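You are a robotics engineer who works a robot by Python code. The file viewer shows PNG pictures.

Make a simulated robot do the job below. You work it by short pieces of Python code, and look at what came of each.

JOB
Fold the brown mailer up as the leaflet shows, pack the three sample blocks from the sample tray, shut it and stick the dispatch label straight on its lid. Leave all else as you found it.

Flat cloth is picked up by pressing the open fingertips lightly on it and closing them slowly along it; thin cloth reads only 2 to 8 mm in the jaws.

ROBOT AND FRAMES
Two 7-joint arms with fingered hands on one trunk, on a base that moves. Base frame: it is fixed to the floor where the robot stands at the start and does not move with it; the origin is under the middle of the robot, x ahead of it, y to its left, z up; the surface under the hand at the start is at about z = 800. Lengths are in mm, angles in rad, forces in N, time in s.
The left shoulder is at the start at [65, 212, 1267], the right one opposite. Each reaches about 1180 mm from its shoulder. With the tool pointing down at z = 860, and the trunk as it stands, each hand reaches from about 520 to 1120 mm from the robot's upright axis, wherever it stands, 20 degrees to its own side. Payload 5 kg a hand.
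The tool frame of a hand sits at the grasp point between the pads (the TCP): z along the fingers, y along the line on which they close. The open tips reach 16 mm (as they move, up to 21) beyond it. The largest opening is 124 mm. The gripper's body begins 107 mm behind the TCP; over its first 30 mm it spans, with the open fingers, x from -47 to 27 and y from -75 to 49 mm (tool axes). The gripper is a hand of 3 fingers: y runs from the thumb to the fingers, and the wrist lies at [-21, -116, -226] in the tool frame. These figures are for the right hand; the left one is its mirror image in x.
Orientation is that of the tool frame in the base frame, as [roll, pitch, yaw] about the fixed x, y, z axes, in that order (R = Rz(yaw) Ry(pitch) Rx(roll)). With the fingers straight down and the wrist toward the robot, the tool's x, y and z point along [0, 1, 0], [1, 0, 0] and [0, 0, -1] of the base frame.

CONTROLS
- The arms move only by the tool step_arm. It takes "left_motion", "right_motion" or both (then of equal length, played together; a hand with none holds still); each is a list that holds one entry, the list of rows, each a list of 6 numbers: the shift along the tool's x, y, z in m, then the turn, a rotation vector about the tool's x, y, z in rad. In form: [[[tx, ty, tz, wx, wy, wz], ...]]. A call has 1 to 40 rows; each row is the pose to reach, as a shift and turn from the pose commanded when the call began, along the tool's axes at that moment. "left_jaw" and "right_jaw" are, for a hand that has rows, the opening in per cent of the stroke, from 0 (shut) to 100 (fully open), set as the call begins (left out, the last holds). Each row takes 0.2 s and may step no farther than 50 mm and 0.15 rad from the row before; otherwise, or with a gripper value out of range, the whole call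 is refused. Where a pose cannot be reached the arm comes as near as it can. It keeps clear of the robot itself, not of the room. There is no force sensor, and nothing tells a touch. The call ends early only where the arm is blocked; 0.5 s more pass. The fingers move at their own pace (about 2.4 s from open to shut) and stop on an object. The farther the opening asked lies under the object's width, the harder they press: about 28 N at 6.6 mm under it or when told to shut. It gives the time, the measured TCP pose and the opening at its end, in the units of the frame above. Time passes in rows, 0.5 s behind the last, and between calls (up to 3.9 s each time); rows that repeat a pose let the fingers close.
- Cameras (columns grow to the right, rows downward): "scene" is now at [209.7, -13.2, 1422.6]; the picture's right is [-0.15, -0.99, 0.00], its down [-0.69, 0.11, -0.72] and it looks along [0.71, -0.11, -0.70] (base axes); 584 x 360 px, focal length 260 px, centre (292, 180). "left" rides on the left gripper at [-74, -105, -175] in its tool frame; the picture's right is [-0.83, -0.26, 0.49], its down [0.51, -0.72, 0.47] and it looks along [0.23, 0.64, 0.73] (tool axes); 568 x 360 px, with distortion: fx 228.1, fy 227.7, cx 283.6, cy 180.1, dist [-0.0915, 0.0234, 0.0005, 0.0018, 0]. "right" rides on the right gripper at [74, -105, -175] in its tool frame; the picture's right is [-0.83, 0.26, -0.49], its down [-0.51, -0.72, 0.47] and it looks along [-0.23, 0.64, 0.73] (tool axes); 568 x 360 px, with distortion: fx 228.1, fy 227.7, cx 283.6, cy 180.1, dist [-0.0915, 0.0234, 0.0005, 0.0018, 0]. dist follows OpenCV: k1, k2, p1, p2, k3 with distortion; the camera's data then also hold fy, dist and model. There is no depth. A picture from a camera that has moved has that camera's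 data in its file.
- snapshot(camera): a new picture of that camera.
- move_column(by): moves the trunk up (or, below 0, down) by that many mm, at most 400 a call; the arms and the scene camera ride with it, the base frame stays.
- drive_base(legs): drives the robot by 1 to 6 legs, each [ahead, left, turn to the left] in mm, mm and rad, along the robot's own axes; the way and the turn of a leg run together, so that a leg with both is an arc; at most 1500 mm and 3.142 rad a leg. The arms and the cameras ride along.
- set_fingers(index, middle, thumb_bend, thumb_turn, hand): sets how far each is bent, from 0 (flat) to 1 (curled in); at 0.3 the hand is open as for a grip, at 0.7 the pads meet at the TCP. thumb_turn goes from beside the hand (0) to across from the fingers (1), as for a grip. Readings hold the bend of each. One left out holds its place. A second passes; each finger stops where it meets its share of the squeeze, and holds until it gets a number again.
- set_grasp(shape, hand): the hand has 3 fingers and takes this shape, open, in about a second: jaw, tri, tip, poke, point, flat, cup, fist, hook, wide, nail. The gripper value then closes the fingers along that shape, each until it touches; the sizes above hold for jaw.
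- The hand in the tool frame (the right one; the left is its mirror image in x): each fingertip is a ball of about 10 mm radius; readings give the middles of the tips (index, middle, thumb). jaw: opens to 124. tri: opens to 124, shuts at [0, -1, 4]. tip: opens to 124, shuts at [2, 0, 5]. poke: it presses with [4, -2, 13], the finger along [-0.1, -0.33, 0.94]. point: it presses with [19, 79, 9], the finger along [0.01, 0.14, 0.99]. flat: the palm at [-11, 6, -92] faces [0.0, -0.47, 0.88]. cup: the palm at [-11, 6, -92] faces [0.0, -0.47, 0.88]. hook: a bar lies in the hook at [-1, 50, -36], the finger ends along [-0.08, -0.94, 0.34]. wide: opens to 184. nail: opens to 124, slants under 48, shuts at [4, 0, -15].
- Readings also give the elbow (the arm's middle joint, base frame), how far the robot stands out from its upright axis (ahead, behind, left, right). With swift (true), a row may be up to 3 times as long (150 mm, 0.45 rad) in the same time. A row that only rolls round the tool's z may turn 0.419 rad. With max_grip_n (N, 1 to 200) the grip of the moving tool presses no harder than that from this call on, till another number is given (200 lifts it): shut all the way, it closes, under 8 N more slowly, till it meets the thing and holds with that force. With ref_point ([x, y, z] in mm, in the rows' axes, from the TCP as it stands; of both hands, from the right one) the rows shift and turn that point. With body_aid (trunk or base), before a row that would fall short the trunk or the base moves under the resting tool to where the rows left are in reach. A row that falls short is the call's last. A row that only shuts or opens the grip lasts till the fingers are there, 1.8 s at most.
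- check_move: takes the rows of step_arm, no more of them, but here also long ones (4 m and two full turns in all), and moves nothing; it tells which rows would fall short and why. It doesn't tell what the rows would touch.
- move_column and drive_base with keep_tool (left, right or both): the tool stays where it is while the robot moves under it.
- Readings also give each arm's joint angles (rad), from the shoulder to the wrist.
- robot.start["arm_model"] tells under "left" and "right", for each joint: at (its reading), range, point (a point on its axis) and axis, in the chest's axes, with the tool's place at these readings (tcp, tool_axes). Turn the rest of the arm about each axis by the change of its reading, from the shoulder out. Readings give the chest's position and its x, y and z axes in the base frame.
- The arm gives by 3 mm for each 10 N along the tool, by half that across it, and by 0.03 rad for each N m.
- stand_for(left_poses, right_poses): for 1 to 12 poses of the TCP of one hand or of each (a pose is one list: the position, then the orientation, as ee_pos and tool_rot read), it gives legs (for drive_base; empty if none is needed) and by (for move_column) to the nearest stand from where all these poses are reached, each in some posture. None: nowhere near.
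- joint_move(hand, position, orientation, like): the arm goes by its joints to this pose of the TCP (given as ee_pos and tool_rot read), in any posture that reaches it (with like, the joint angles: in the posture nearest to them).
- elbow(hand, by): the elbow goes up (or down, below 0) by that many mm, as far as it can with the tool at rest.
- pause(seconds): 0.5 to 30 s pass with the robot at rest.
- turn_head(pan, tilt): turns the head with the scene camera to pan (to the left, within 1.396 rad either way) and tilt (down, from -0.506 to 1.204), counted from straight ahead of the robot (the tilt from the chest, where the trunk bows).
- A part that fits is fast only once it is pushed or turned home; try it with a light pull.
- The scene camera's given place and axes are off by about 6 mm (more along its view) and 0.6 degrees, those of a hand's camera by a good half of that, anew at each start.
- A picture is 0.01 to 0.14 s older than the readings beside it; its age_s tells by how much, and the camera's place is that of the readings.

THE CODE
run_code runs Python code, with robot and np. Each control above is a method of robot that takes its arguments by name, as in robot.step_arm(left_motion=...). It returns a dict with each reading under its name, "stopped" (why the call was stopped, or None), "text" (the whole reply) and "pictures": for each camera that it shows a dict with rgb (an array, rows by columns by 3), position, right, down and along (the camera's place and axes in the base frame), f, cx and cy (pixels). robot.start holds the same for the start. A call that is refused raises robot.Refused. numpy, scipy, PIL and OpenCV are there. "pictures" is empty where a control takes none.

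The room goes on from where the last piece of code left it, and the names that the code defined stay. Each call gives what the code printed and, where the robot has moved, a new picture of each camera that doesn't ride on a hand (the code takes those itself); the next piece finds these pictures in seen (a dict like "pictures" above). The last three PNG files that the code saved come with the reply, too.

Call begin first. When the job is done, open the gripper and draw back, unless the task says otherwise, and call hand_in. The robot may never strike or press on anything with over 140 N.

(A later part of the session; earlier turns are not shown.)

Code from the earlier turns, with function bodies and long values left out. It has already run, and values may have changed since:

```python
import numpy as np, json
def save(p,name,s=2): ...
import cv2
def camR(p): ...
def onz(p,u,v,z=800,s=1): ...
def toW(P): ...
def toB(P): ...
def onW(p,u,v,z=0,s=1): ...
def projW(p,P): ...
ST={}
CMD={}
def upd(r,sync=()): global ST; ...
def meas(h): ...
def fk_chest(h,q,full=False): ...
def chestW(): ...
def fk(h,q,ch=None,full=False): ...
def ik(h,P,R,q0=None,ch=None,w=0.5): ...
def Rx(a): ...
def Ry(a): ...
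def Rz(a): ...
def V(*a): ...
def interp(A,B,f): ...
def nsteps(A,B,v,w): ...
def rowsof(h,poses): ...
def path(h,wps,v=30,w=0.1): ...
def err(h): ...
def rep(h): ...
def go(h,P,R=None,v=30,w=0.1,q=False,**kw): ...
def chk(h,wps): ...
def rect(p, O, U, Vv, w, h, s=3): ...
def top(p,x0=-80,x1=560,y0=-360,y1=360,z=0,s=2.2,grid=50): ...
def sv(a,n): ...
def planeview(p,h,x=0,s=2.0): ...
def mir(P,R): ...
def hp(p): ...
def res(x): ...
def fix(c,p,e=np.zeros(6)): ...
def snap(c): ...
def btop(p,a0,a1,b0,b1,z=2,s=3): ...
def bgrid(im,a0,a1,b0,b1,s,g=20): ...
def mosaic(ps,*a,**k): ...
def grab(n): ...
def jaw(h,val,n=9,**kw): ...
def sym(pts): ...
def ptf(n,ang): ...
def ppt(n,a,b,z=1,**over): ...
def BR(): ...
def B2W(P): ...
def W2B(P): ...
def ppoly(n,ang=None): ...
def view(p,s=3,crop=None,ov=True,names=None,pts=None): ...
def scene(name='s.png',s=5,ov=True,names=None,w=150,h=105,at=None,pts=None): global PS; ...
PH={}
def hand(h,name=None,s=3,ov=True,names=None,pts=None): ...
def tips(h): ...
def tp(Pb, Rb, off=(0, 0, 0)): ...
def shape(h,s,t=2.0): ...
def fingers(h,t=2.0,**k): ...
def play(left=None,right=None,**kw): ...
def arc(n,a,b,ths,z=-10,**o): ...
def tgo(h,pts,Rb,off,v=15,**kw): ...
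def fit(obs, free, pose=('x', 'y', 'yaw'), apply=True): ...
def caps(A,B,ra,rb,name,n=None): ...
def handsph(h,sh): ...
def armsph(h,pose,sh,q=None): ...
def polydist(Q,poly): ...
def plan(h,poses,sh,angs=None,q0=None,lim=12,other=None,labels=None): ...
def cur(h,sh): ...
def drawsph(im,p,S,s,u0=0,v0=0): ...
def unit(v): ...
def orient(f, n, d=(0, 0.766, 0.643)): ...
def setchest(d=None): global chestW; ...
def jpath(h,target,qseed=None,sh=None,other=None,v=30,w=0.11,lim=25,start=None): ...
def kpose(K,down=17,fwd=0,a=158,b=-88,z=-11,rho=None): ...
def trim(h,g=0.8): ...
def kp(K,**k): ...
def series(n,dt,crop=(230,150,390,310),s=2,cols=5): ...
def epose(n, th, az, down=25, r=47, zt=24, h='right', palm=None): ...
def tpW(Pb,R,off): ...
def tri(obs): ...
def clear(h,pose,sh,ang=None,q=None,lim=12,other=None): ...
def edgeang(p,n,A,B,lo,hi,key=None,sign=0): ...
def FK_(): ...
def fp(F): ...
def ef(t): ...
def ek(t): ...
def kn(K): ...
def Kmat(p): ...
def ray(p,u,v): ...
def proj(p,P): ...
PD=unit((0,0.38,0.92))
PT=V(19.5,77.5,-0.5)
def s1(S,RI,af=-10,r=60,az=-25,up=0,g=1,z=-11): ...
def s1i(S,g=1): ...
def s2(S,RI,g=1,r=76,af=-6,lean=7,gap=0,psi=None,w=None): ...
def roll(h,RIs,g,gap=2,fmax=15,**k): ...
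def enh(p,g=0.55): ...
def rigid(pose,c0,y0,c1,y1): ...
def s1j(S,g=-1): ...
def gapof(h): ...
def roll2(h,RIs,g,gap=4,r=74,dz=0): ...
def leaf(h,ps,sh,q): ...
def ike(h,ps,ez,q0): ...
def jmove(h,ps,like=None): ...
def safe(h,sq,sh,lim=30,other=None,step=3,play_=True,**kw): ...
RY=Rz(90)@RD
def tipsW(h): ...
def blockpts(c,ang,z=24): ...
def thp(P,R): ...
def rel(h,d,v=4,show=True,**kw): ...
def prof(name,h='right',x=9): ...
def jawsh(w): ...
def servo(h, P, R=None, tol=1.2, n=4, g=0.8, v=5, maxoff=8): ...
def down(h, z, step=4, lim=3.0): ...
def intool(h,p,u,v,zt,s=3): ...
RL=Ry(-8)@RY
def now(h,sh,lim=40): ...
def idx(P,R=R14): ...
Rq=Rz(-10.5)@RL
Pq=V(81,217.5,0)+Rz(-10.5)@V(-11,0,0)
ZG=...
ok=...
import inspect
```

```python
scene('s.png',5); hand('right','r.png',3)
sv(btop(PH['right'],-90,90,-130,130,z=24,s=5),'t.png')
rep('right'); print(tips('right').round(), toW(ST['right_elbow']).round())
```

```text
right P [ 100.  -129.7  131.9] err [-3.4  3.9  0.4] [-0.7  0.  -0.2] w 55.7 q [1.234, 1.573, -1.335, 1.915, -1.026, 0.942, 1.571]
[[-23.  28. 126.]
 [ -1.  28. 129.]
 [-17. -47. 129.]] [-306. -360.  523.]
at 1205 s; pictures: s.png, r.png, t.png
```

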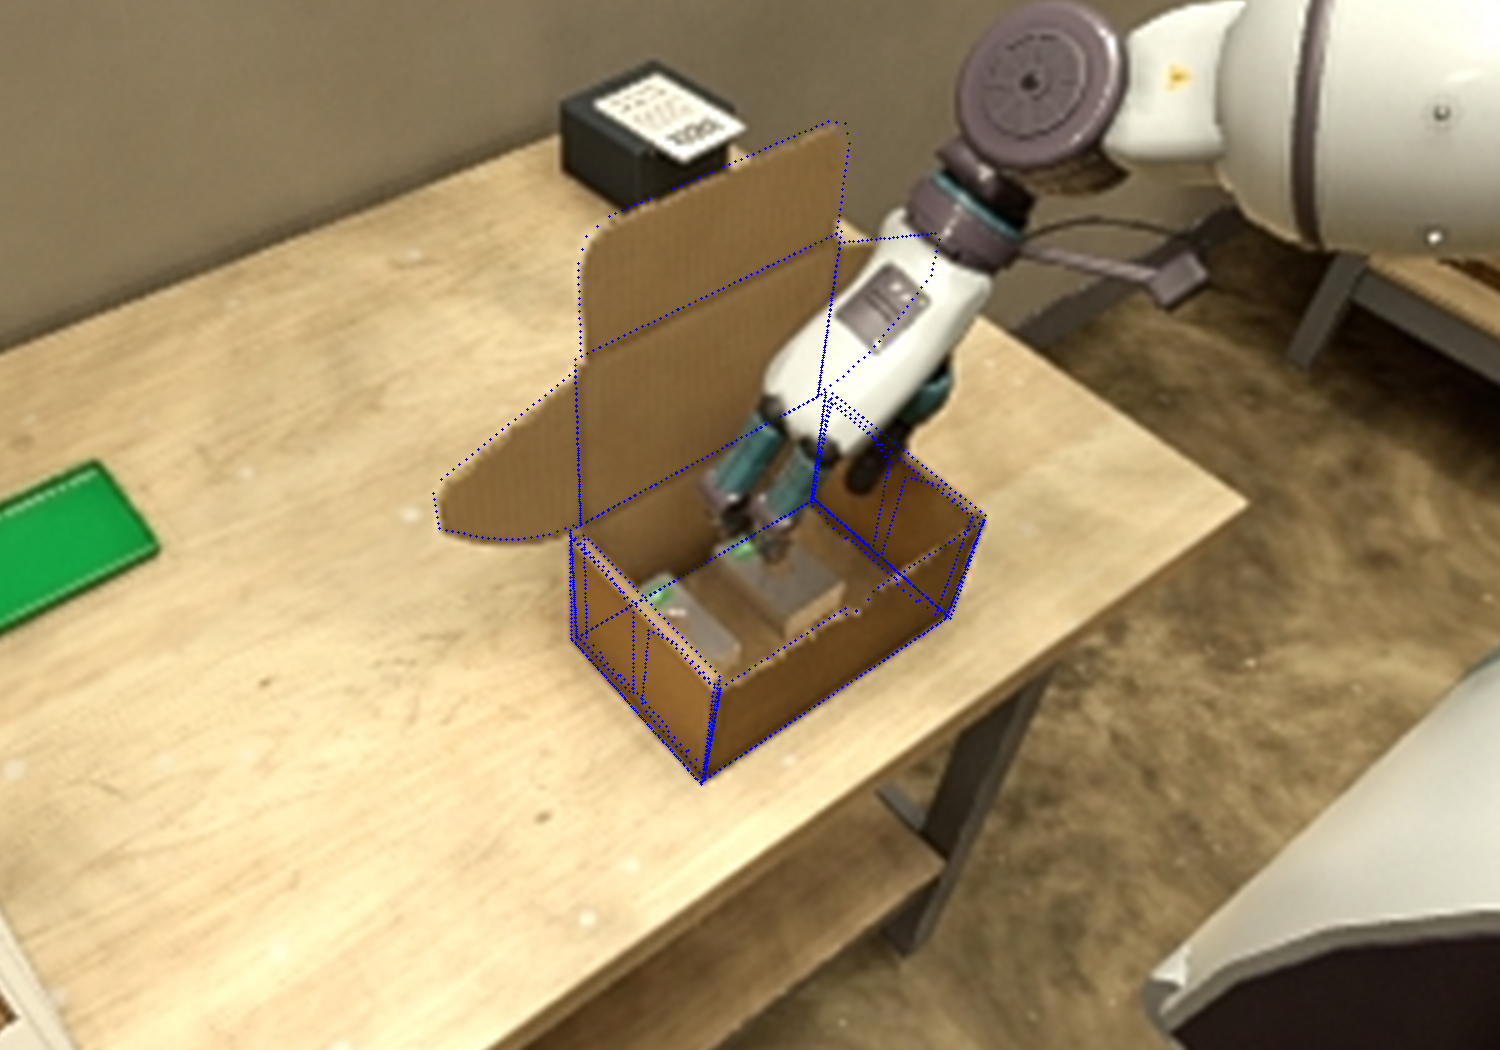

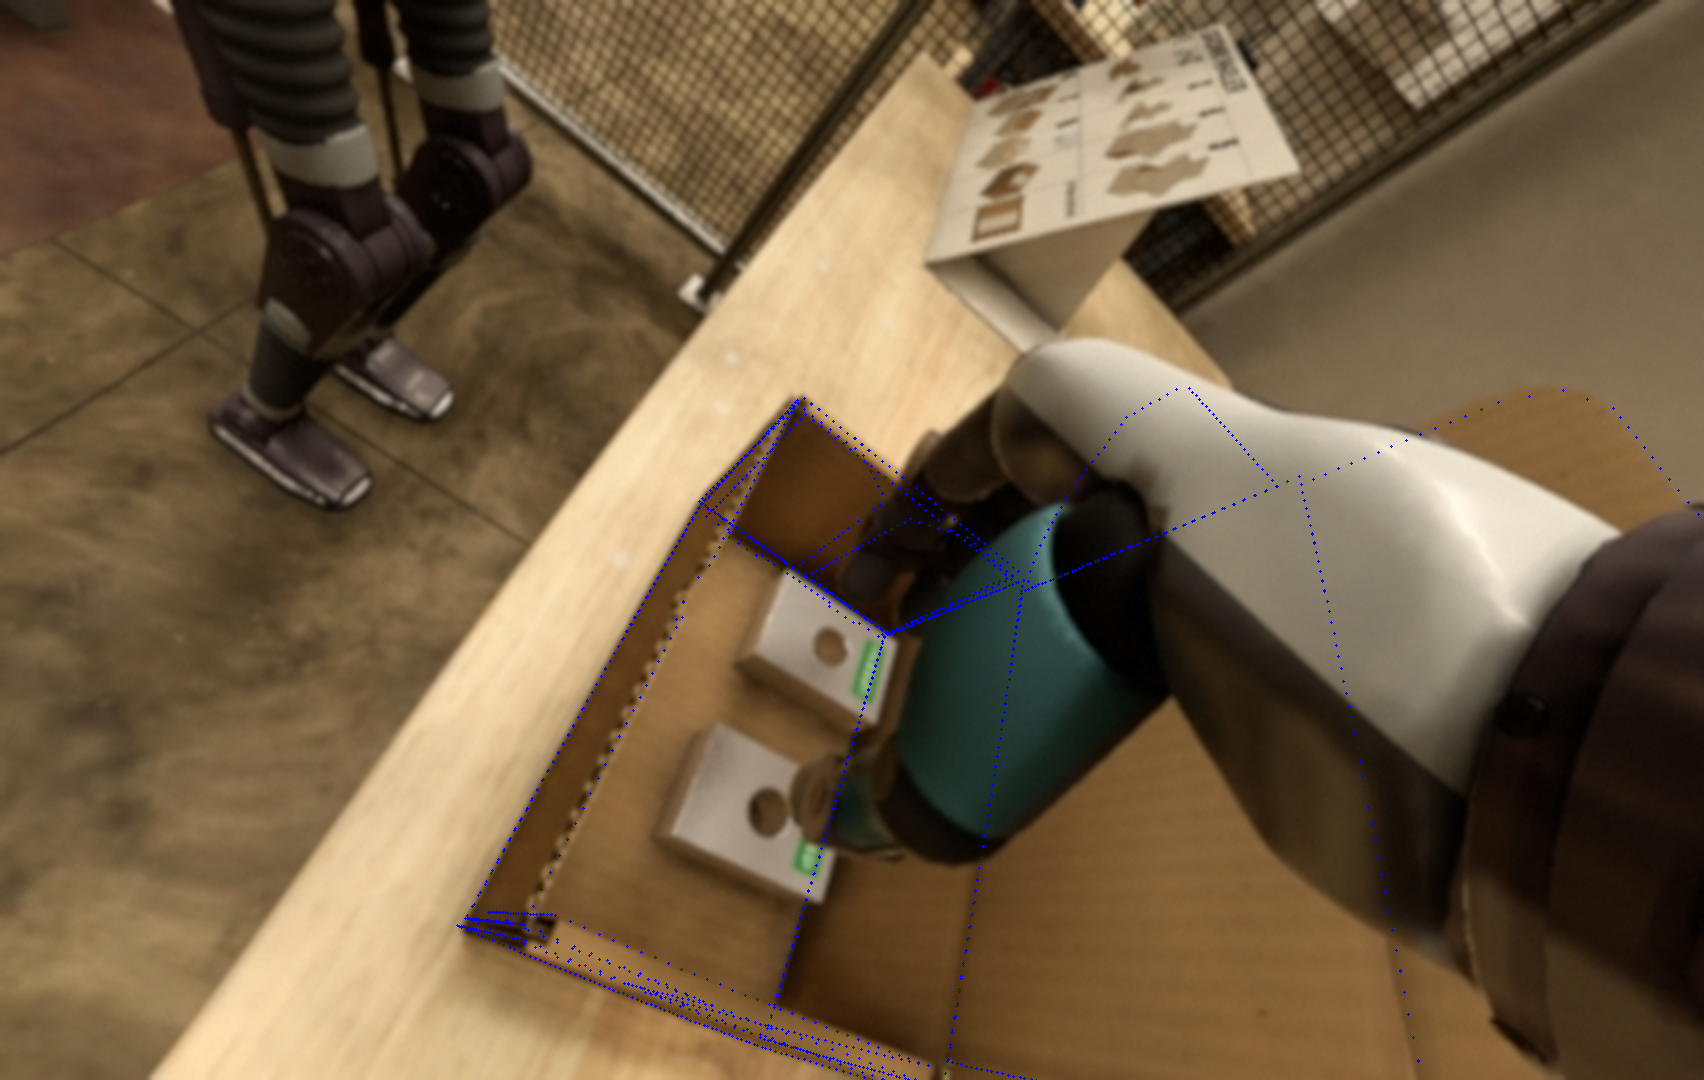

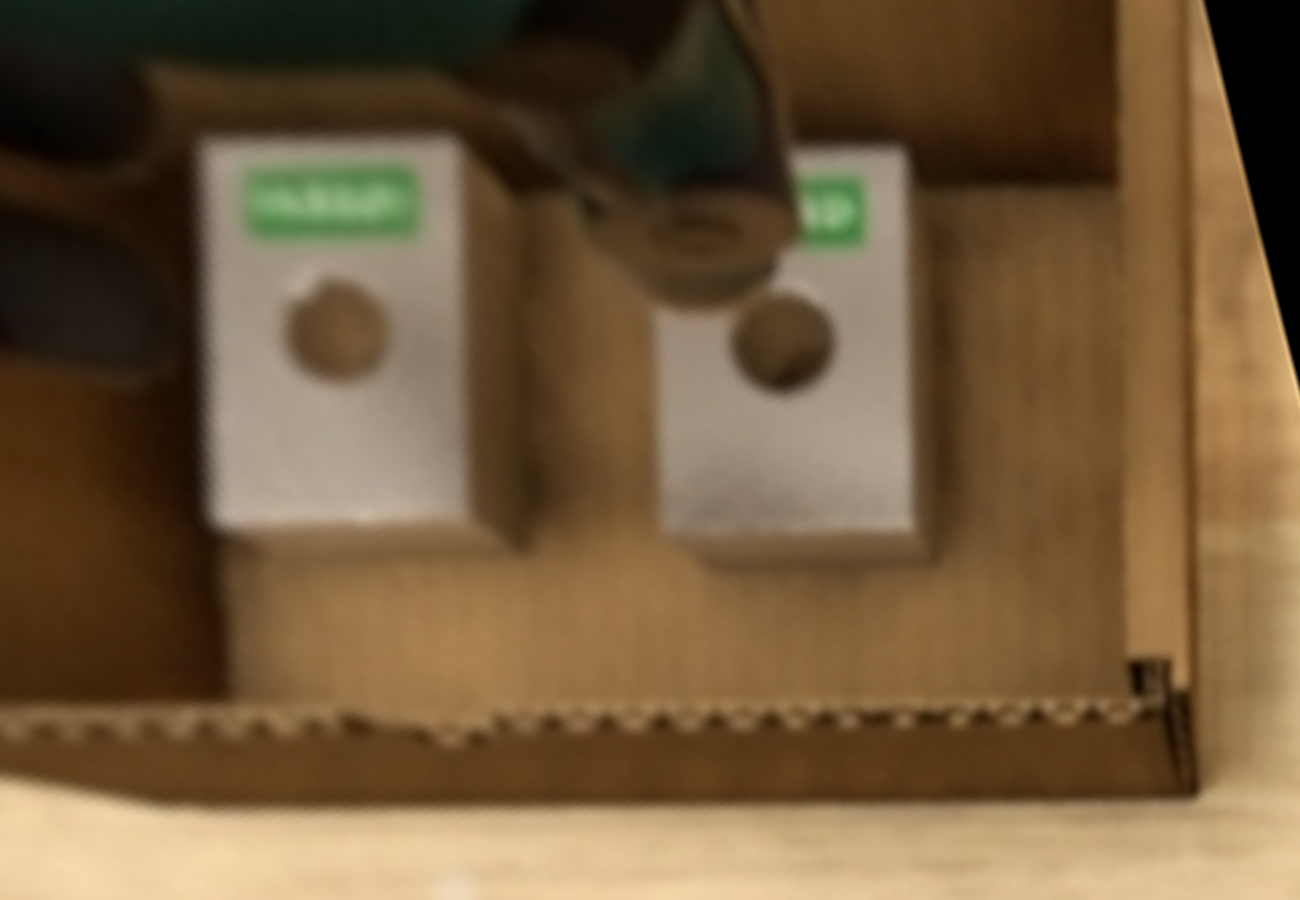

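```python
for tilt in (-15,-22,-30):
  for lean in (10,14,20):
    R=Ry(-lean)@Rx(tilt)@RY
    print('tilt',tilt,'lean',lean,'fingerdir',(R@unit(PD)).round(2))
    plan('right',[tp((22,17,150),R,PT),tp((22,17,15),R,PT),tp((22,-22,15),R,PT)],'point',lim=14)
```

```text
tilt -15 lean 10 fingerdir [ 0.2  0.1 -1. ]
0 e0 [ 1.3  1.5 -1.3  1.9 -1.3  1.1  1.8] el [-281. -358.  515.] 
1 e0 [ 1.2  1.4 -1.4  1.8 -1.4  0.9  1.7] el [-250. -350.  475.] base/idx3:2 table/idx3:4 T/wrist:6 K/mid1:9
2 e0 [ 1.2  1.4 -1.4  1.7 -1.3  0.9  1.6] el [-257. -352.  480.] Sr/th1:-15 Ir/th2:-13 Rr/th1:-11 eKr/th2:-11 eFr/th2:-2 base/idx3:2 Ir/mid3:3 table/idx3:4 Rr/mid3:6 eKr/mid3:8 K/mid1:9 Sr/mid3:11
tilt -15 lean 14 fingerdir [ 0.2  0.1 -1. ]
0 e0 [ 1.3  1.6 -1.3  1.9 -1.3  1.   1.8] el [-297. -360.  523.] 
1 e0 [ 1.2  1.5 -1.4  1.8 -1.4  0.8  1.7] el [-263. -353.  483.] base/idx3:3 table/idx3:5 K/mid1:13
2 e0 [ 1.2  1.5 -1.4  1.7 -1.3  0.8  1.6] el [-270. -355.  489.] Sr/th1:-15 Ir/th2:-13 Rr/th1:-13 eFr/th2:-7 eKr/th2:-7 Ir/mid3:3 base/idx3:3 Rr/mid3:5 table/idx3:5 eKr/mid3:8 Sr/mid3:11 K/mid1:13
tilt -15 lean 20 fingerdir [ 0.3  0.1 -0.9]
0 e0 [ 1.3  1.6 -1.3  2.  -1.4  0.9  1.8] el [-320. -362.  536.] 
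1 e0 [ 1.1  1.5 -1.4  1.9 -1.4  0.6  1.7] el [-281. -357.  495.] base/idx3:3 table/idx3:5
2 e0 [ 1.1  1.5 -1.4  1.8 -1.3  0.7  1.5] el [-288. -358.  501.] Rr/th1:-16 Sr/th1:-15 Ir/th2:-13 eFr/th2:-12 eKr/th2:0 Ir/mid3:3 base/idx3:3 Rr/mid3:5 table/idx3:5 eKr/mid3:8 Sr/mid3:11
tilt -22 lean 10 fingerdir [ 0.2  0.  -1. ]
0 e0 [ 1.4  1.5 -1.3  1.9 -1.5  1.1  2. ] el [-275. -357.  513.] 
1 e0 [ 1.2  1.4 -1.4  1.8 -1.6  0.9  1.9] el [-247. -349.  476.] base/idx3:2 table/idx3:4 T/wrist:6 K/mid1:10
2 e0 [ 1.2  1.4 -1.4  1.8 -1.5  0.9  1.8] el [-256. -352.  482.] Ir/th1:-11 Rr/th1:-11 Sr/th1:-5 eKr/th2:1 base/idx3:2 table/idx3:4 eFr/th2:5 K/mid1:10 T/wrist:10 Ir/mid3:13 Rr/mid3:13
tilt -22 lean 14 fingerdir [ 0.2  0.  -1. ]
0 e0 [ 1.3  1.5 -1.3  2.  -1.5  1.   2. ] el [-292. -360.  521.] 
1 e0 [ 1.2  1.4 -1.4  1.9 -1.6  0.8  1.9] el [-261. -353.  483.] base/idx3:2 table/idx3:4 K/mid1:14
2 e0 [ 1.2  1.5 -1.4  1.8 -1.5  0.8  1.8] el [-270. -355.  491.] Ir/th1:-12 Rr/th1:-12 Sr/th1:-5 eFr/th2:1 base/idx3:2 eKr/th2:3 table/idx3:4 Ir/mid3:13 Rr/mid3:13 K/mid1:14
tilt -22 lean 20 fingerdir [ 0.3  0.  -0.9]
0 e0 [ 1.3  1.6 -1.3  2.  -1.6  0.9  2. ] el [-316. -362.  535.] 
1 e0 [ 1.2  1.5 -1.4  1.9 -1.7  0.7  2. ] el [-280. -357.  495.] base/idx3:3 table/idx3:5
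2 e0 [ 1.2  1.5 -1.4  1.9 -1.6  0.7  1.8] el [-289. -359.  503.] Ir/th1:-13 Rr/th1:-13 Sr/th1:-6 eFr/th1:-4 base/idx3:3 table/idx3:5 eKr/th2:8 Ir/mid3:13 Rr/mid3:13
tilt -30 lean 10 fingerdir [ 0.2 -0.1 -1. ]
0 e0 [ 1.4  1.5 -1.3  2.  -1.7  1.2  2.1] el [-263. -355.  509.] 
1 e0 [ 1.2  1.4 -1.4  1.9 -1.8  1.   2.1] el [-238. -347.  472.] base/idx3:2 table/idx3:4 T/wrist:8 K/mid1:10
2 e0 [ 1.2  1.4 -1.4  1.9 -1.7  1.   2. ] el [-250. -350.  480.] base/idx3:2 table/idx3:4 Ir/th1:5 Rr/th1:5 T/wrist:8 K/mid1:10 Sr/th1:12
tilt -30 lean 14 fingerdir [ 0.2 -0.1 -1. ]
0 e0 [ 1.3  1.5 -1.3  2.1 -1.7  1.1  2.1] el [-280. -358.  516.] 
1 e0 [ 1.2  1.4 -1.4  2.  -1.9  0.9  2.1] el [-252. -351.  479.] base/idx3:2 table/idx3:4
2 e0 [ 1.2  1.5 -1.4  1.9 -1.8  0.9  2. ] el [-265. -354.  488.] base/idx3:2 Ir/th1:4 Rr/th1:4 table/idx3:4 Sr/th1:11
tilt -30 lean 20 fingerdir [ 0.3 -0.1 -0.9]
0 e0 [ 1.3  1.6 -1.3  2.1 -1.8  1.   2.2] el [-305. -361.  529.] 
1 e0 [ 1.2  1.5 -1.4  2.  -2.   0.8  2.2] el [-272. -355.  490.] base/idx3:3 table/idx3:5
2 e0 [ 1.2  1.5 -1.4  2.  -1.9  0.8  2.1] el [-285. -358.  500.] Ir/th1:3 Rr/th1:3 base/idx3:3 table/idx3:5 Sr/th1:10 eFr/th1:11
at 1205 s; pictures: none, as the robot has not moved
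```

```python
RP=Ry(-14)@Rx(-35)@RY
plan('right',[tp((22,15,150),RP,PT),tp((22,15,60),RP,PT),tp((22,15,16),RP,PT),tp((22,-23,16),RP,PT)],'point',lim=16)
rel('right',(-15,0,40),v=20,show=False)
shape('right','point')
sq=path('right',[tp((15,15,120),RP,PT)],v=25)
safe('right',sq,'point',lim=15)
print(tips('right').round(1))
```

```text
0 e0 [ 1.4  1.5 -1.3  2.1 -1.8  1.2  2.2] el [-270. -357.  512.] 
1 e0 [ 1.3  1.4 -1.3  2.  -1.9  1.1  2.2] el [-255. -352.  489.] 
2 e0 [ 1.2  1.4 -1.4  2.  -2.   1.   2.3] el [-245. -348.  475.] base/idx3:3 table/idx3:5 K/mid1:14
3 e0 [ 1.2  1.4 -1.4  1.9 -1.9  1.   2.2] el [-259. -352.  485.] base/idx3:3 table/idx3:5 Ir/th2:14 K/mid1:14 Rr/th2:14
right point [0.28, 1.0, 0.99, 0.86] [[19.3, 77.3, -0.1], [-14.1, -9.4, -68.8], [23.2, 36.3, -32.1]]
right P [ 138.8 -165.8  170.2] err [-1.5  3.   2.7] [-0.5 -0.2 -0.3] w 0.0 q [1.258, 1.491, -1.215, 2.107, -1.871, 1.175, 2.246]
elbow [-271. -359.  504.]
[[ 14.2  17.2 122. ]
 [ 20.9 -11.9 234. ]
 [ -1.8   2.5 169.4]]
at 1211 s; pictures: scene
```

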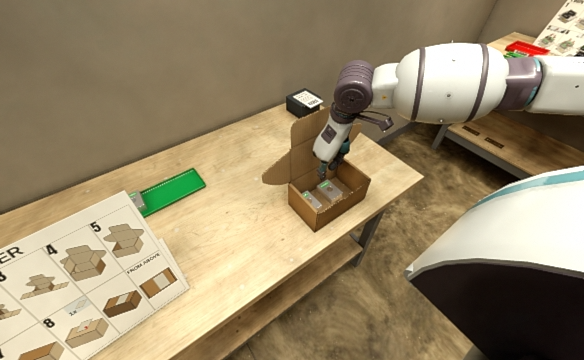

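```python
sq=path('right',[tp((21,14,45),RP,PT)],v=12)
safe('right',sq,'point',lim=10)
P,R=tp((21,14,40),RP,PT); servo('right',P,R); print(tips('right').round(1))
P,R=tp((21,14,17),RP,PT); print(down('right',P[2])); print(tips('right').round(1)); now('right','point',lim=20)
hand('right','r.png',3)
```

```text
right P [ 142.7 -167.8   94.4] err [-3.6  2.   1.9] [-0.5 -0.2 -0.3] w 0.0 q [1.21, 1.435, -1.321, 2.032, -1.972, 1.054, 2.269]
elbow [-254. -351.  486.]
right servo e [-1.3 -1.3 -0.1] off [ 2.1 -3.7 -1.7]
[[ 20.5  12.   39.3]
 [ 27.  -17.4 151.2]
 [  4.4  -2.8  86.7]]
True
[[ 22.1  13.1  15.7]
 [ 28.7 -16.2 127.5]
 [  6.1  -1.7  63. ]]
right [ 147. -170.   64.] el [-248. -349.  474.] base/idx3:3 K/mid1:15
at 1220 s; pictures: scene, r.png
```

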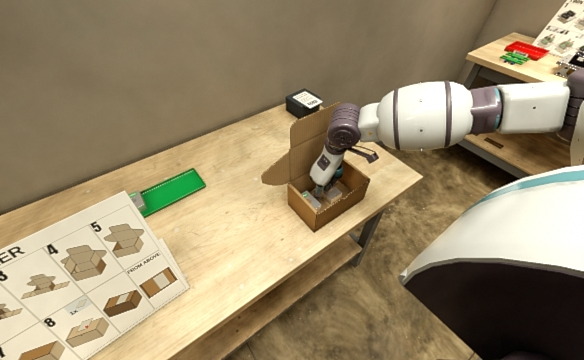

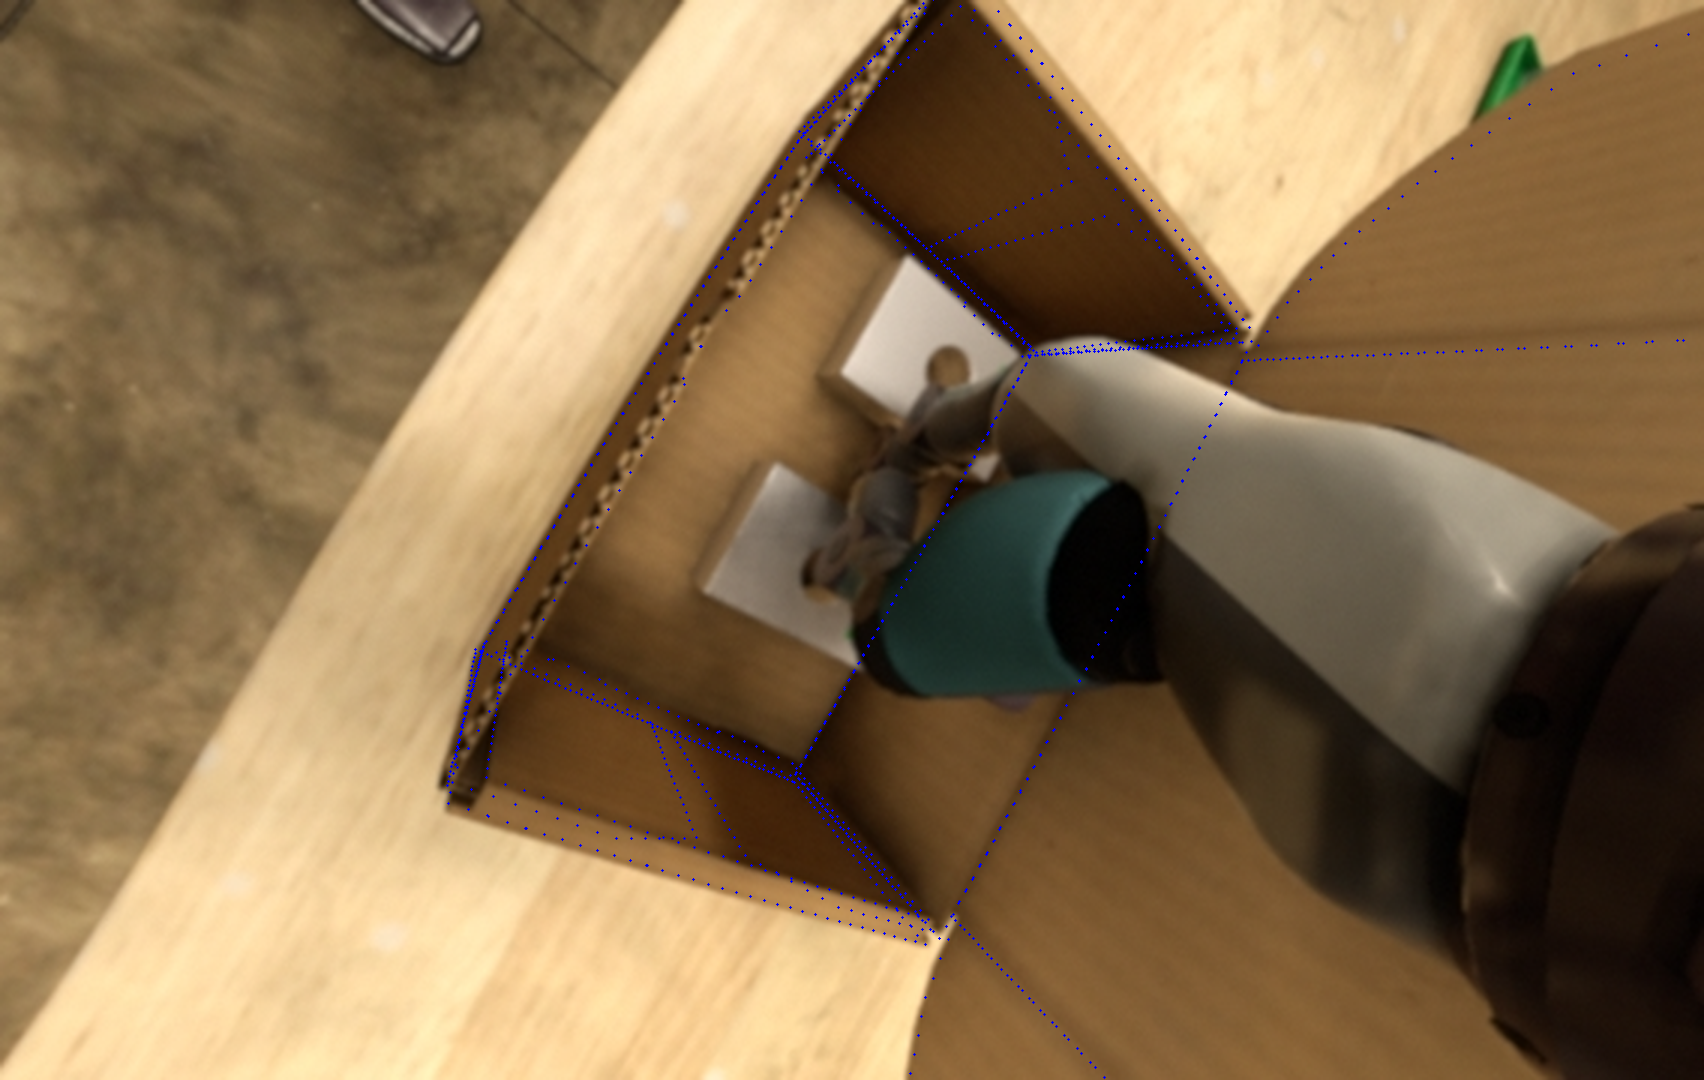

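```python
rel('right',(0,-20,0),v=3); print(tips('right').round(1))
p=snap('right'); a=btop(p,-80,80,-120,120,z=24,s=3)
rel('right',(0,-10,0),v=3); print(tips('right').round(1))
p=snap('right'); b=btop(p,-80,80,-120,120,z=24,s=3)
def bgrid(im,a0,a1,b0,b1,s,g=20):
    im=im.copy()
    for A in range(int(np.ceil(a0/g))*g,int(a1)+1,g):
        cv2.putText(im,str(A),(2,int((a1-A)*s)+4),0,0.4,(0,0,255),1,cv2.LINE_AA)
        for B in range(int(np.ceil(b0/g))*g,int(b1)+1,g):
            cv2.drawMarker(im,(int(round((b1-B)*s)),int(round((a1-A)*s))),(0,0,255),cv2.MARKER_CROSS,5,1)
    for B in range(int(np.ceil(b0/g))*g,int(b1)+1,g):
        cv2.putText(im,str(B),(int((b1-B)*s)-10,im.shape[0]-4),0,0.4,(0,0,255),1,cv2.LINE_AA)
    return im
sv(np.hstack([bgrid(a,-80,80,-120,120,3),bgrid(b,-80,80,-120,120,3)]),'t.png')
```

```text
right [[140.2, -127.0, 15.9], [145.2, -157.2, 127.7], [122.5, -142.7, 63.2]] err [-2.3  2.5  1.8]
[[ 23.2  -7.   15.9]
 [ 28.2 -37.2 127.7]
 [  5.5 -22.7  63.2]]
right [[140.5, -136.6, 15.7], [146.3, -165.7, 127.7], [123.7, -151.2, 63.2]] err [-1.1  4.1  1.8]
[[ 23.5 -16.6  15.7]
 [ 29.3 -45.7 127.7]
 [  6.7 -31.2  63.2]]
at 1223 s; pictures: scene, t.png
```

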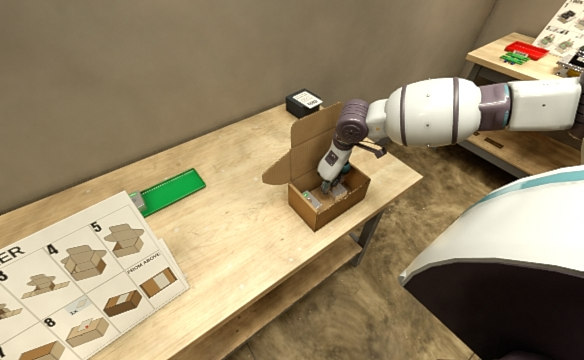

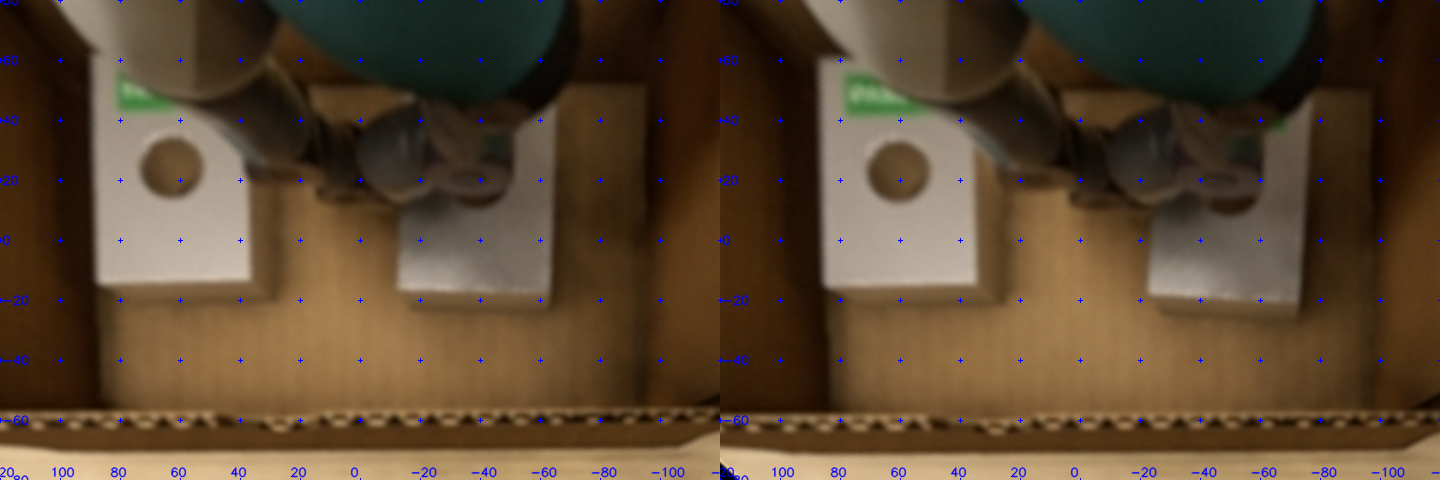

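```python
rel('right',(0,4,0),v=3,show=False); rel('right',(-8,0,0),v=3,show=False); rel('right',(0,-13,0),v=3); print(tips('right').round(1))
rel('right',(0,12,0),v=4,show=False); rel('right',(-5,10,110),v=15)
p=snap('right'); sv(bgrid(btop(p,-80,80,-120,120,z=24,s=5),-80,80,-120,120,5),'t.png')
scene('s.png',5)
```

```text
right [[131.0, -148.0, 16.9], [137.2, -177.0, 128.3], [114.5, -162.4, 63.8]] err [-2.3  1.8  2.4]
[[ 14.  -28.   16.9]
 [ 20.2 -57.  128.3]
 [ -2.5 -42.4  63.8]]
right [[124.9, -123.7, 126.6], [131.4, -152.7, 238.0], [108.6, -138.2, 173.6]] err [-3.1  4.1  2.1]
at 1229 s; pictures: scene, t.png, s.png
```

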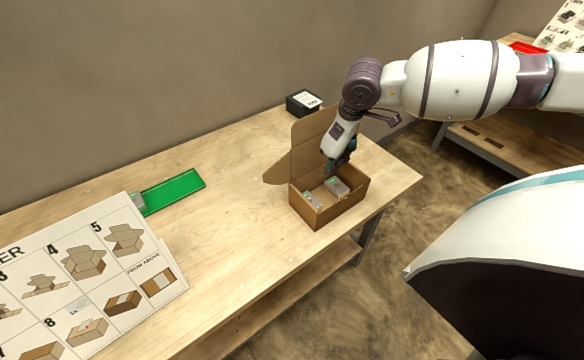

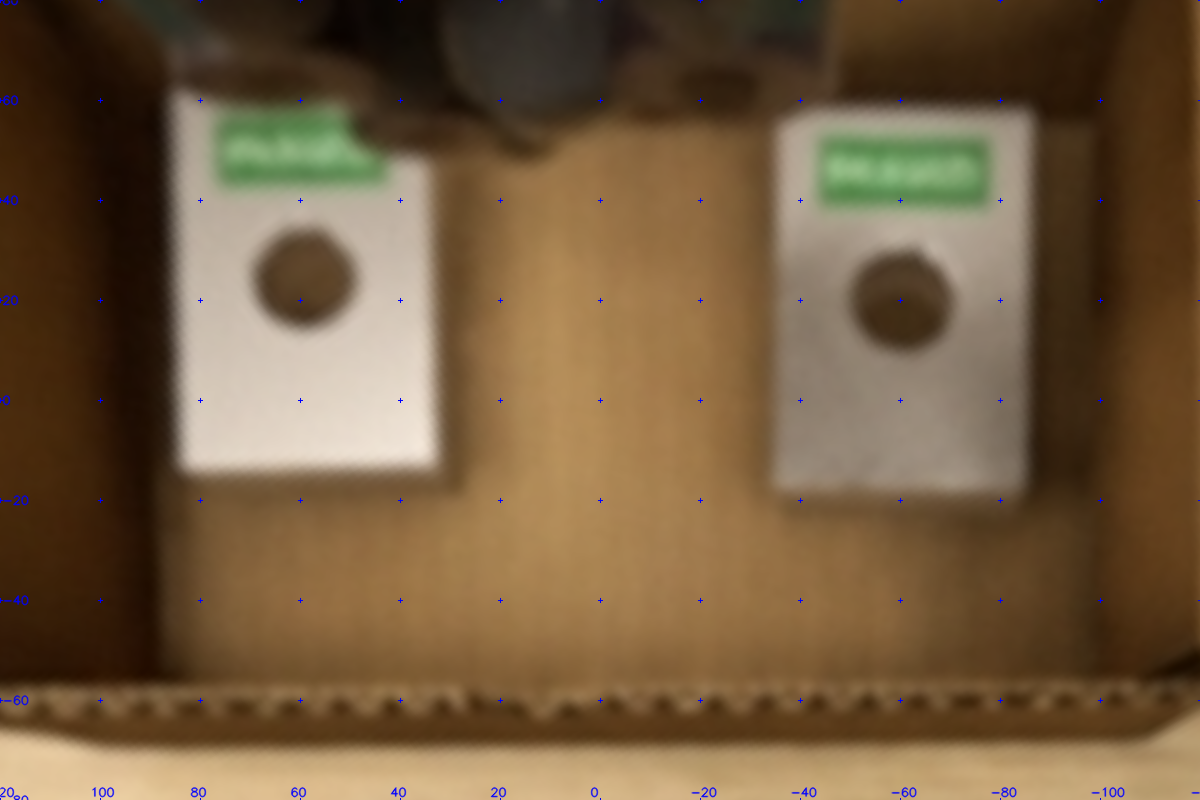

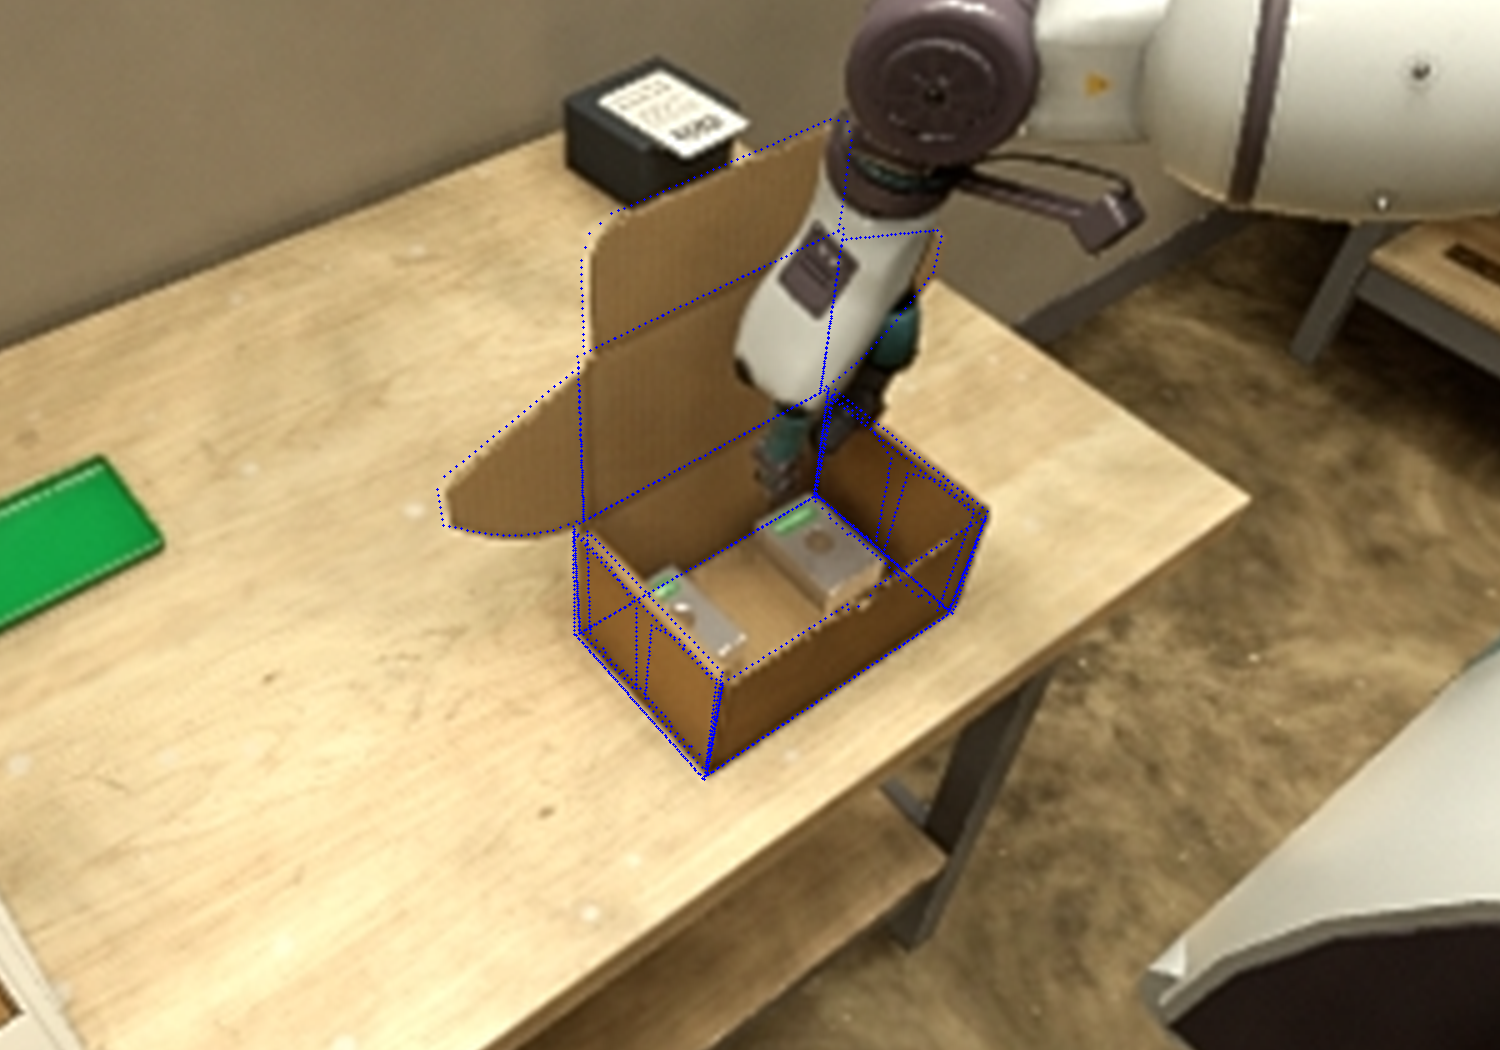

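```python
import linecache
ks=[k for k in linecache.cache if k.startswith('<')]
print(len(ks),ks[-22:])
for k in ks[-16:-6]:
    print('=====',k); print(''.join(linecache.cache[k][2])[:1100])
```

```text
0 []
at 1229 s; pictures: none, as the robot has not moved
```

```python
ok=safe('right',path('right',[(V(95,-110,215),RL)],v=20),'point',lim=15)
shape('right','jaw'); jaw('right',46,n=6)
if ok: ok=safe('right',path('right',[(V(75,150,200),RL),(V(250,230,160),RY),(V(440,270,130),RY)],v=22),jawsh(58),lim=25,other=cur('left','shut'))
now('right',jawsh(58),60)
hand('right',ov=False); sv(top(PH['right'],380,550,150,470,z=24,s=4.5,grid=20),'t.png')
```

```text
right P [  93.3 -105.7  217.3] err [-1.7  4.3  2.3] [-0.5  0.1  0. ] w 0.3 q [1.236, 1.623, -1.176, 2.023, -1.026, 1.037, 1.714]
elbow [-323. -366.  543.]
right jaw [0.32, 0.3, 0.33, 0.97] [[8.4, 66.0, 6.3], [-15.5, 71.7, 3.7], [1.3, -72.0, 1.4]]
  21 / 30 [271. 234. 157.] e0 T/fore:6 LEAFLET/mid1:44
  24 / 30 [334. 248. 147.] e0 T/fore:-2
  27 / 30 [398. 261. 137.] e0 T/fore:22
NOT PLAYED
right [  93. -106.  217.] el [-322. -364.  541.]
at 1237 s; pictures: scene, right.png, t.png
```

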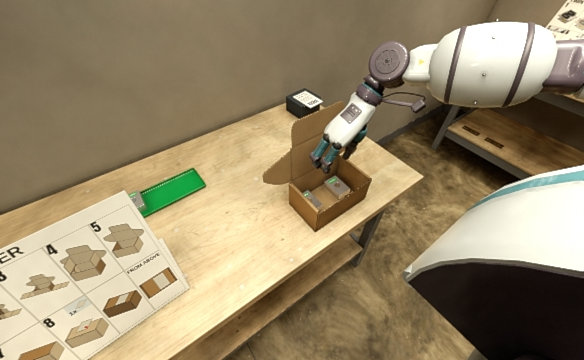

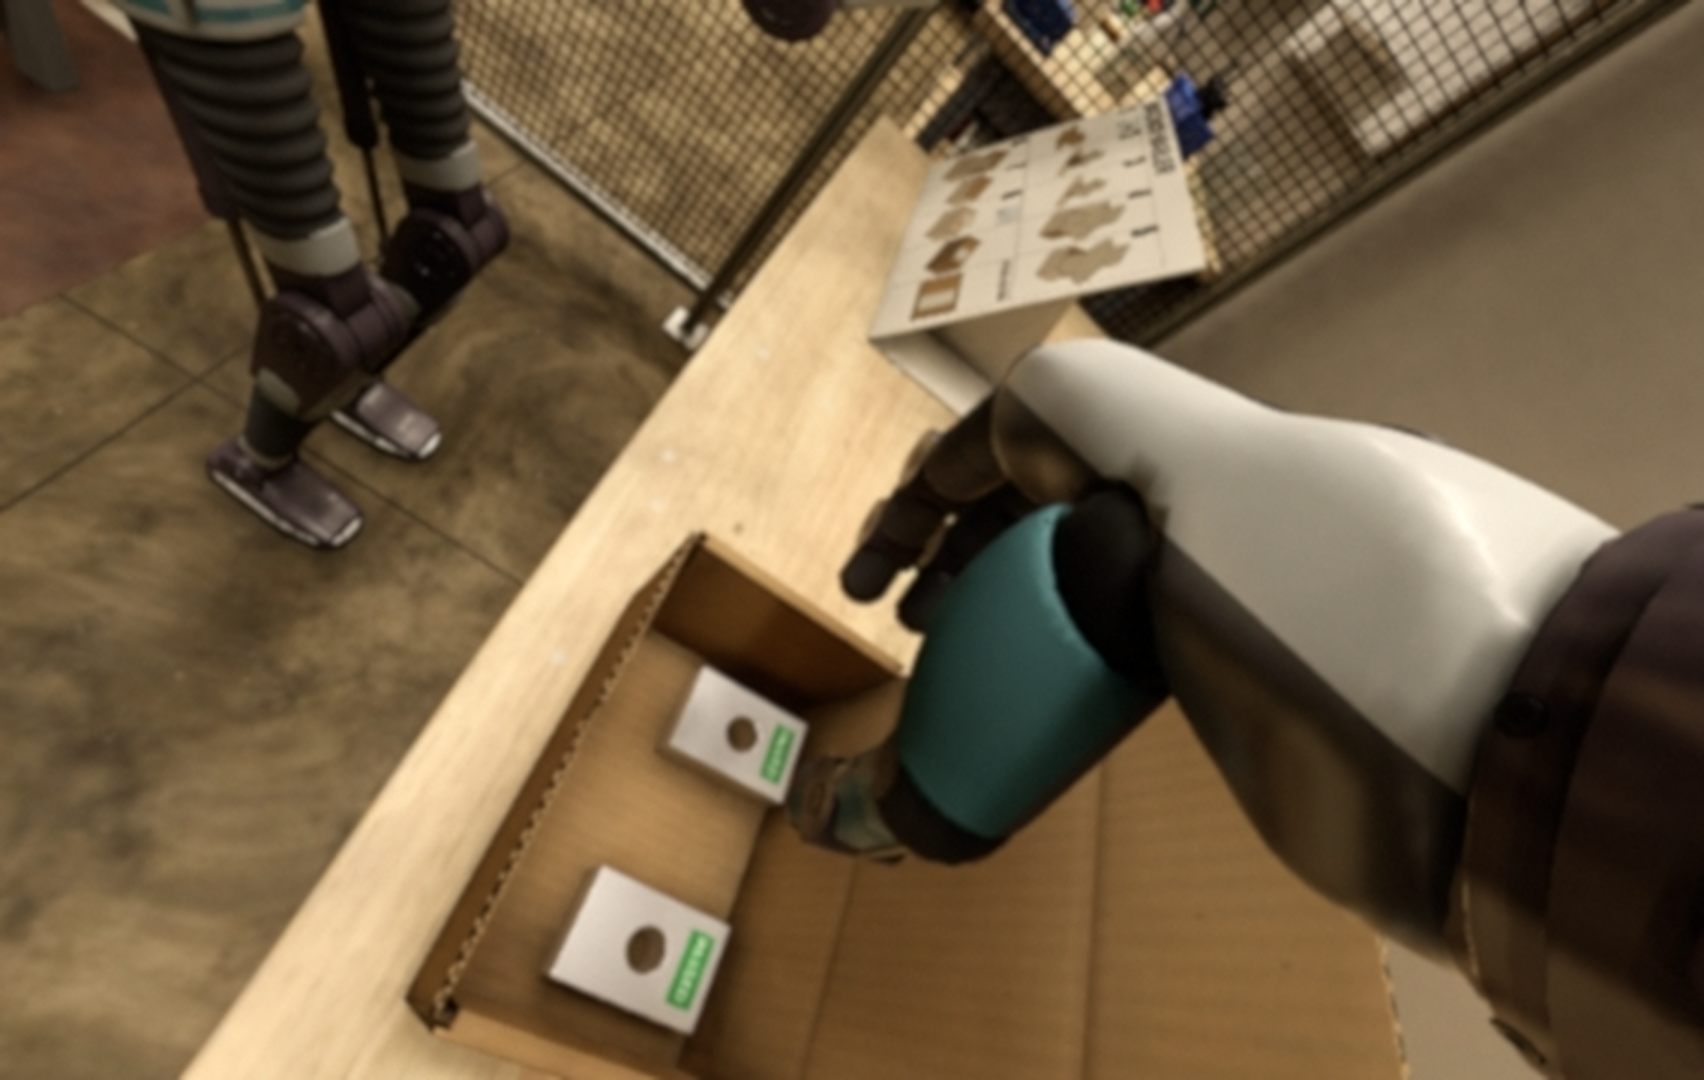

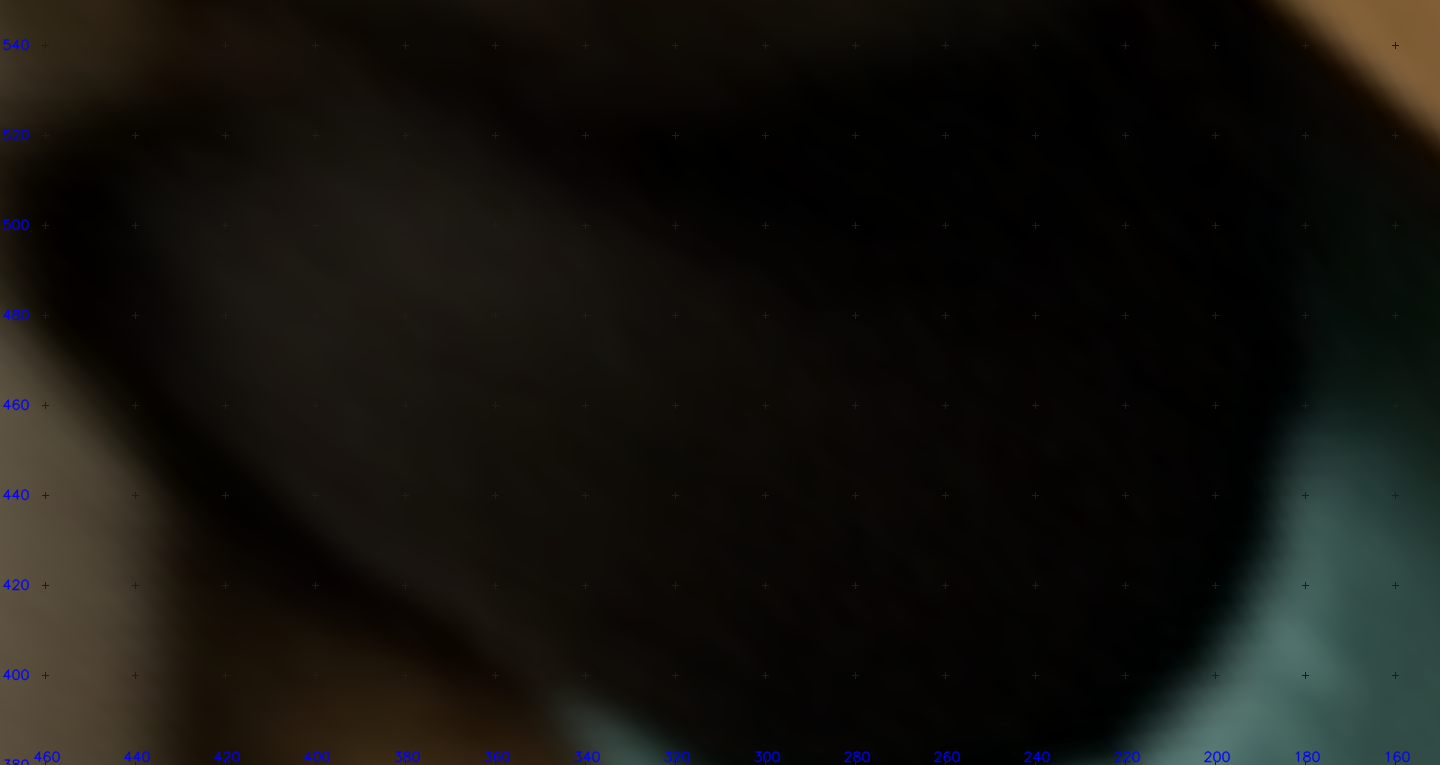

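```python
ok=safe('right',path('right',[(V(75,150,230),RL),(V(150,200,250),RY)],v=25),jawsh(58),lim=25,other=cur('left','shut'))
if ok: ok=safe('right',path('right',[(V(300,220,260),RY),(V(440,280,240),RY)],v=25),jawsh(58),lim=30,other=cur('left','shut'))
now('right',jawsh(58),80)
plan('right',[(V(440,290,130),RY),idx((474,401,70)),idx((474,401,36)),idx((474,350,36)),(V(456,360,21),RY)],jawsh(58),lim=60)
```

```text
right P [148.4 205.  250.1] err [-1.6  5.   0.1] [-0.1  0.2  0.1] w 57.5 q [1.405, 1.018, -1.164, 2.105, -1.421, 1.152, 2.559]
elbow [ -80. -272.  428.]
right P [438.5 282.  235.2] err [-1.5  2.  -4.8] [-0.1  0.1  0.1] w 57.5 q [1.566, 0.468, -1.189, 1.157, -1.382, 1.312, 2.162]
elbow [ 86. -66. 422.]
right [439. 282. 235.] el [ 86. -66. 422.] T/fore:79
0 e0 [ 1.5  0.4 -1.2  1.1 -1.4  1.2  2.1] el [ 78. -47. 375.] T/fore:31
1 e0 [ 1.4  0.3 -1.2  1.  -1.6  1.   2. ] el [ 82.   1. 348.] T/fore:50
2 e0 [ 1.4  0.3 -1.2  1.  -1.6  0.9  1.9] el [ 78.  11. 334.] table/idx3:26 table/th3:29 table/mid3:32 T/fore:53
3 e0 [ 1.4  0.4 -1.2  1.  -1.5  0.9  1.9] el [ 68. -23. 333.] T/fore:24 table/idx3:26 table/th3:29 table/mid3:32 Wl/fore:57 L/fore:58
4 e0 [ 1.4  0.2 -1.2  0.8 -1.4  1.1  1.9] el [ 87.  54. 335.] table/idx3:6 table/mid3:6 table/th3:7
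at 1244 s; pictures: scene
```

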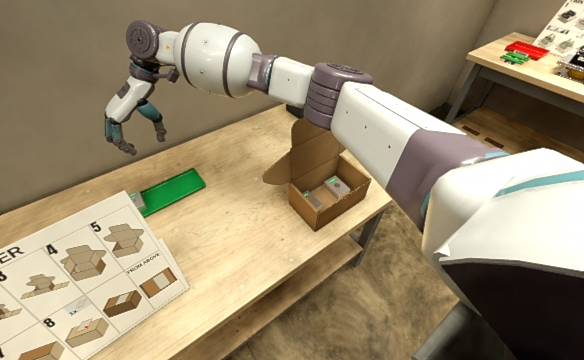

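```python
upd(robot.elbow(hand='right',by=100)); rep('right'); print(toW(ST['right_elbow']).round())
ok=safe('right',path('right',[(V(440,320,130),RY)],v=20),jawsh(58),lim=35)
now('right',jawsh(58),80)
plan('right',[idx((474,401,70)),idx((474,401,36)),idx((474,350,36)),(V(456,360,21),RY)],jawsh(58),lim=60)
hand('right',ov=False); sv(top(PH['right'],380,550,150,470,z=24,s=4.5,grid=20),'t.png')
```

```text
right P [439.9 282.5 236.1] err [-0.1  2.5 -3.9] [-0.4 -0.   0. ] w 57.5 q [1.81, 0.499, -1.66, 1.157, -1.007, 1.091, 2.073]
[ 93. -75. 512.]
right P [439.4 322.9 129.2] err [-0.6  2.9 -0.8] [-0.3 -0.   0.2] w 57.5 q [1.696, 0.405, -1.696, 1.059, -1.018, 0.988, 2.007]
elbow [107. -35. 460.]
right [439. 323. 129.] el [107. -35. 460.] 
0 e0 [ 1.6  0.3 -1.7  1.  -1.1  0.7  1.9] el [108.  -7. 429.] 
1 e0 [ 1.6  0.3 -1.7  1.  -1.1  0.7  1.9] el [105.   4. 408.] table/idx3:26 table/th3:29 table/mid3:32
2 e0 [ 1.6  0.4 -1.7  1.  -1.1  0.7  1.8] el [ 95. -31. 408.] table/idx3:26 table/th3:29 table/mid3:32 T/fore:42
3 e0 [ 1.6  0.2 -1.7  0.8 -1.   1.   1.8] el [108.  46. 390.] table/idx3:6 table/mid3:6 table/th3:7
at 1247 s; pictures: scene, right.png, t.png
```

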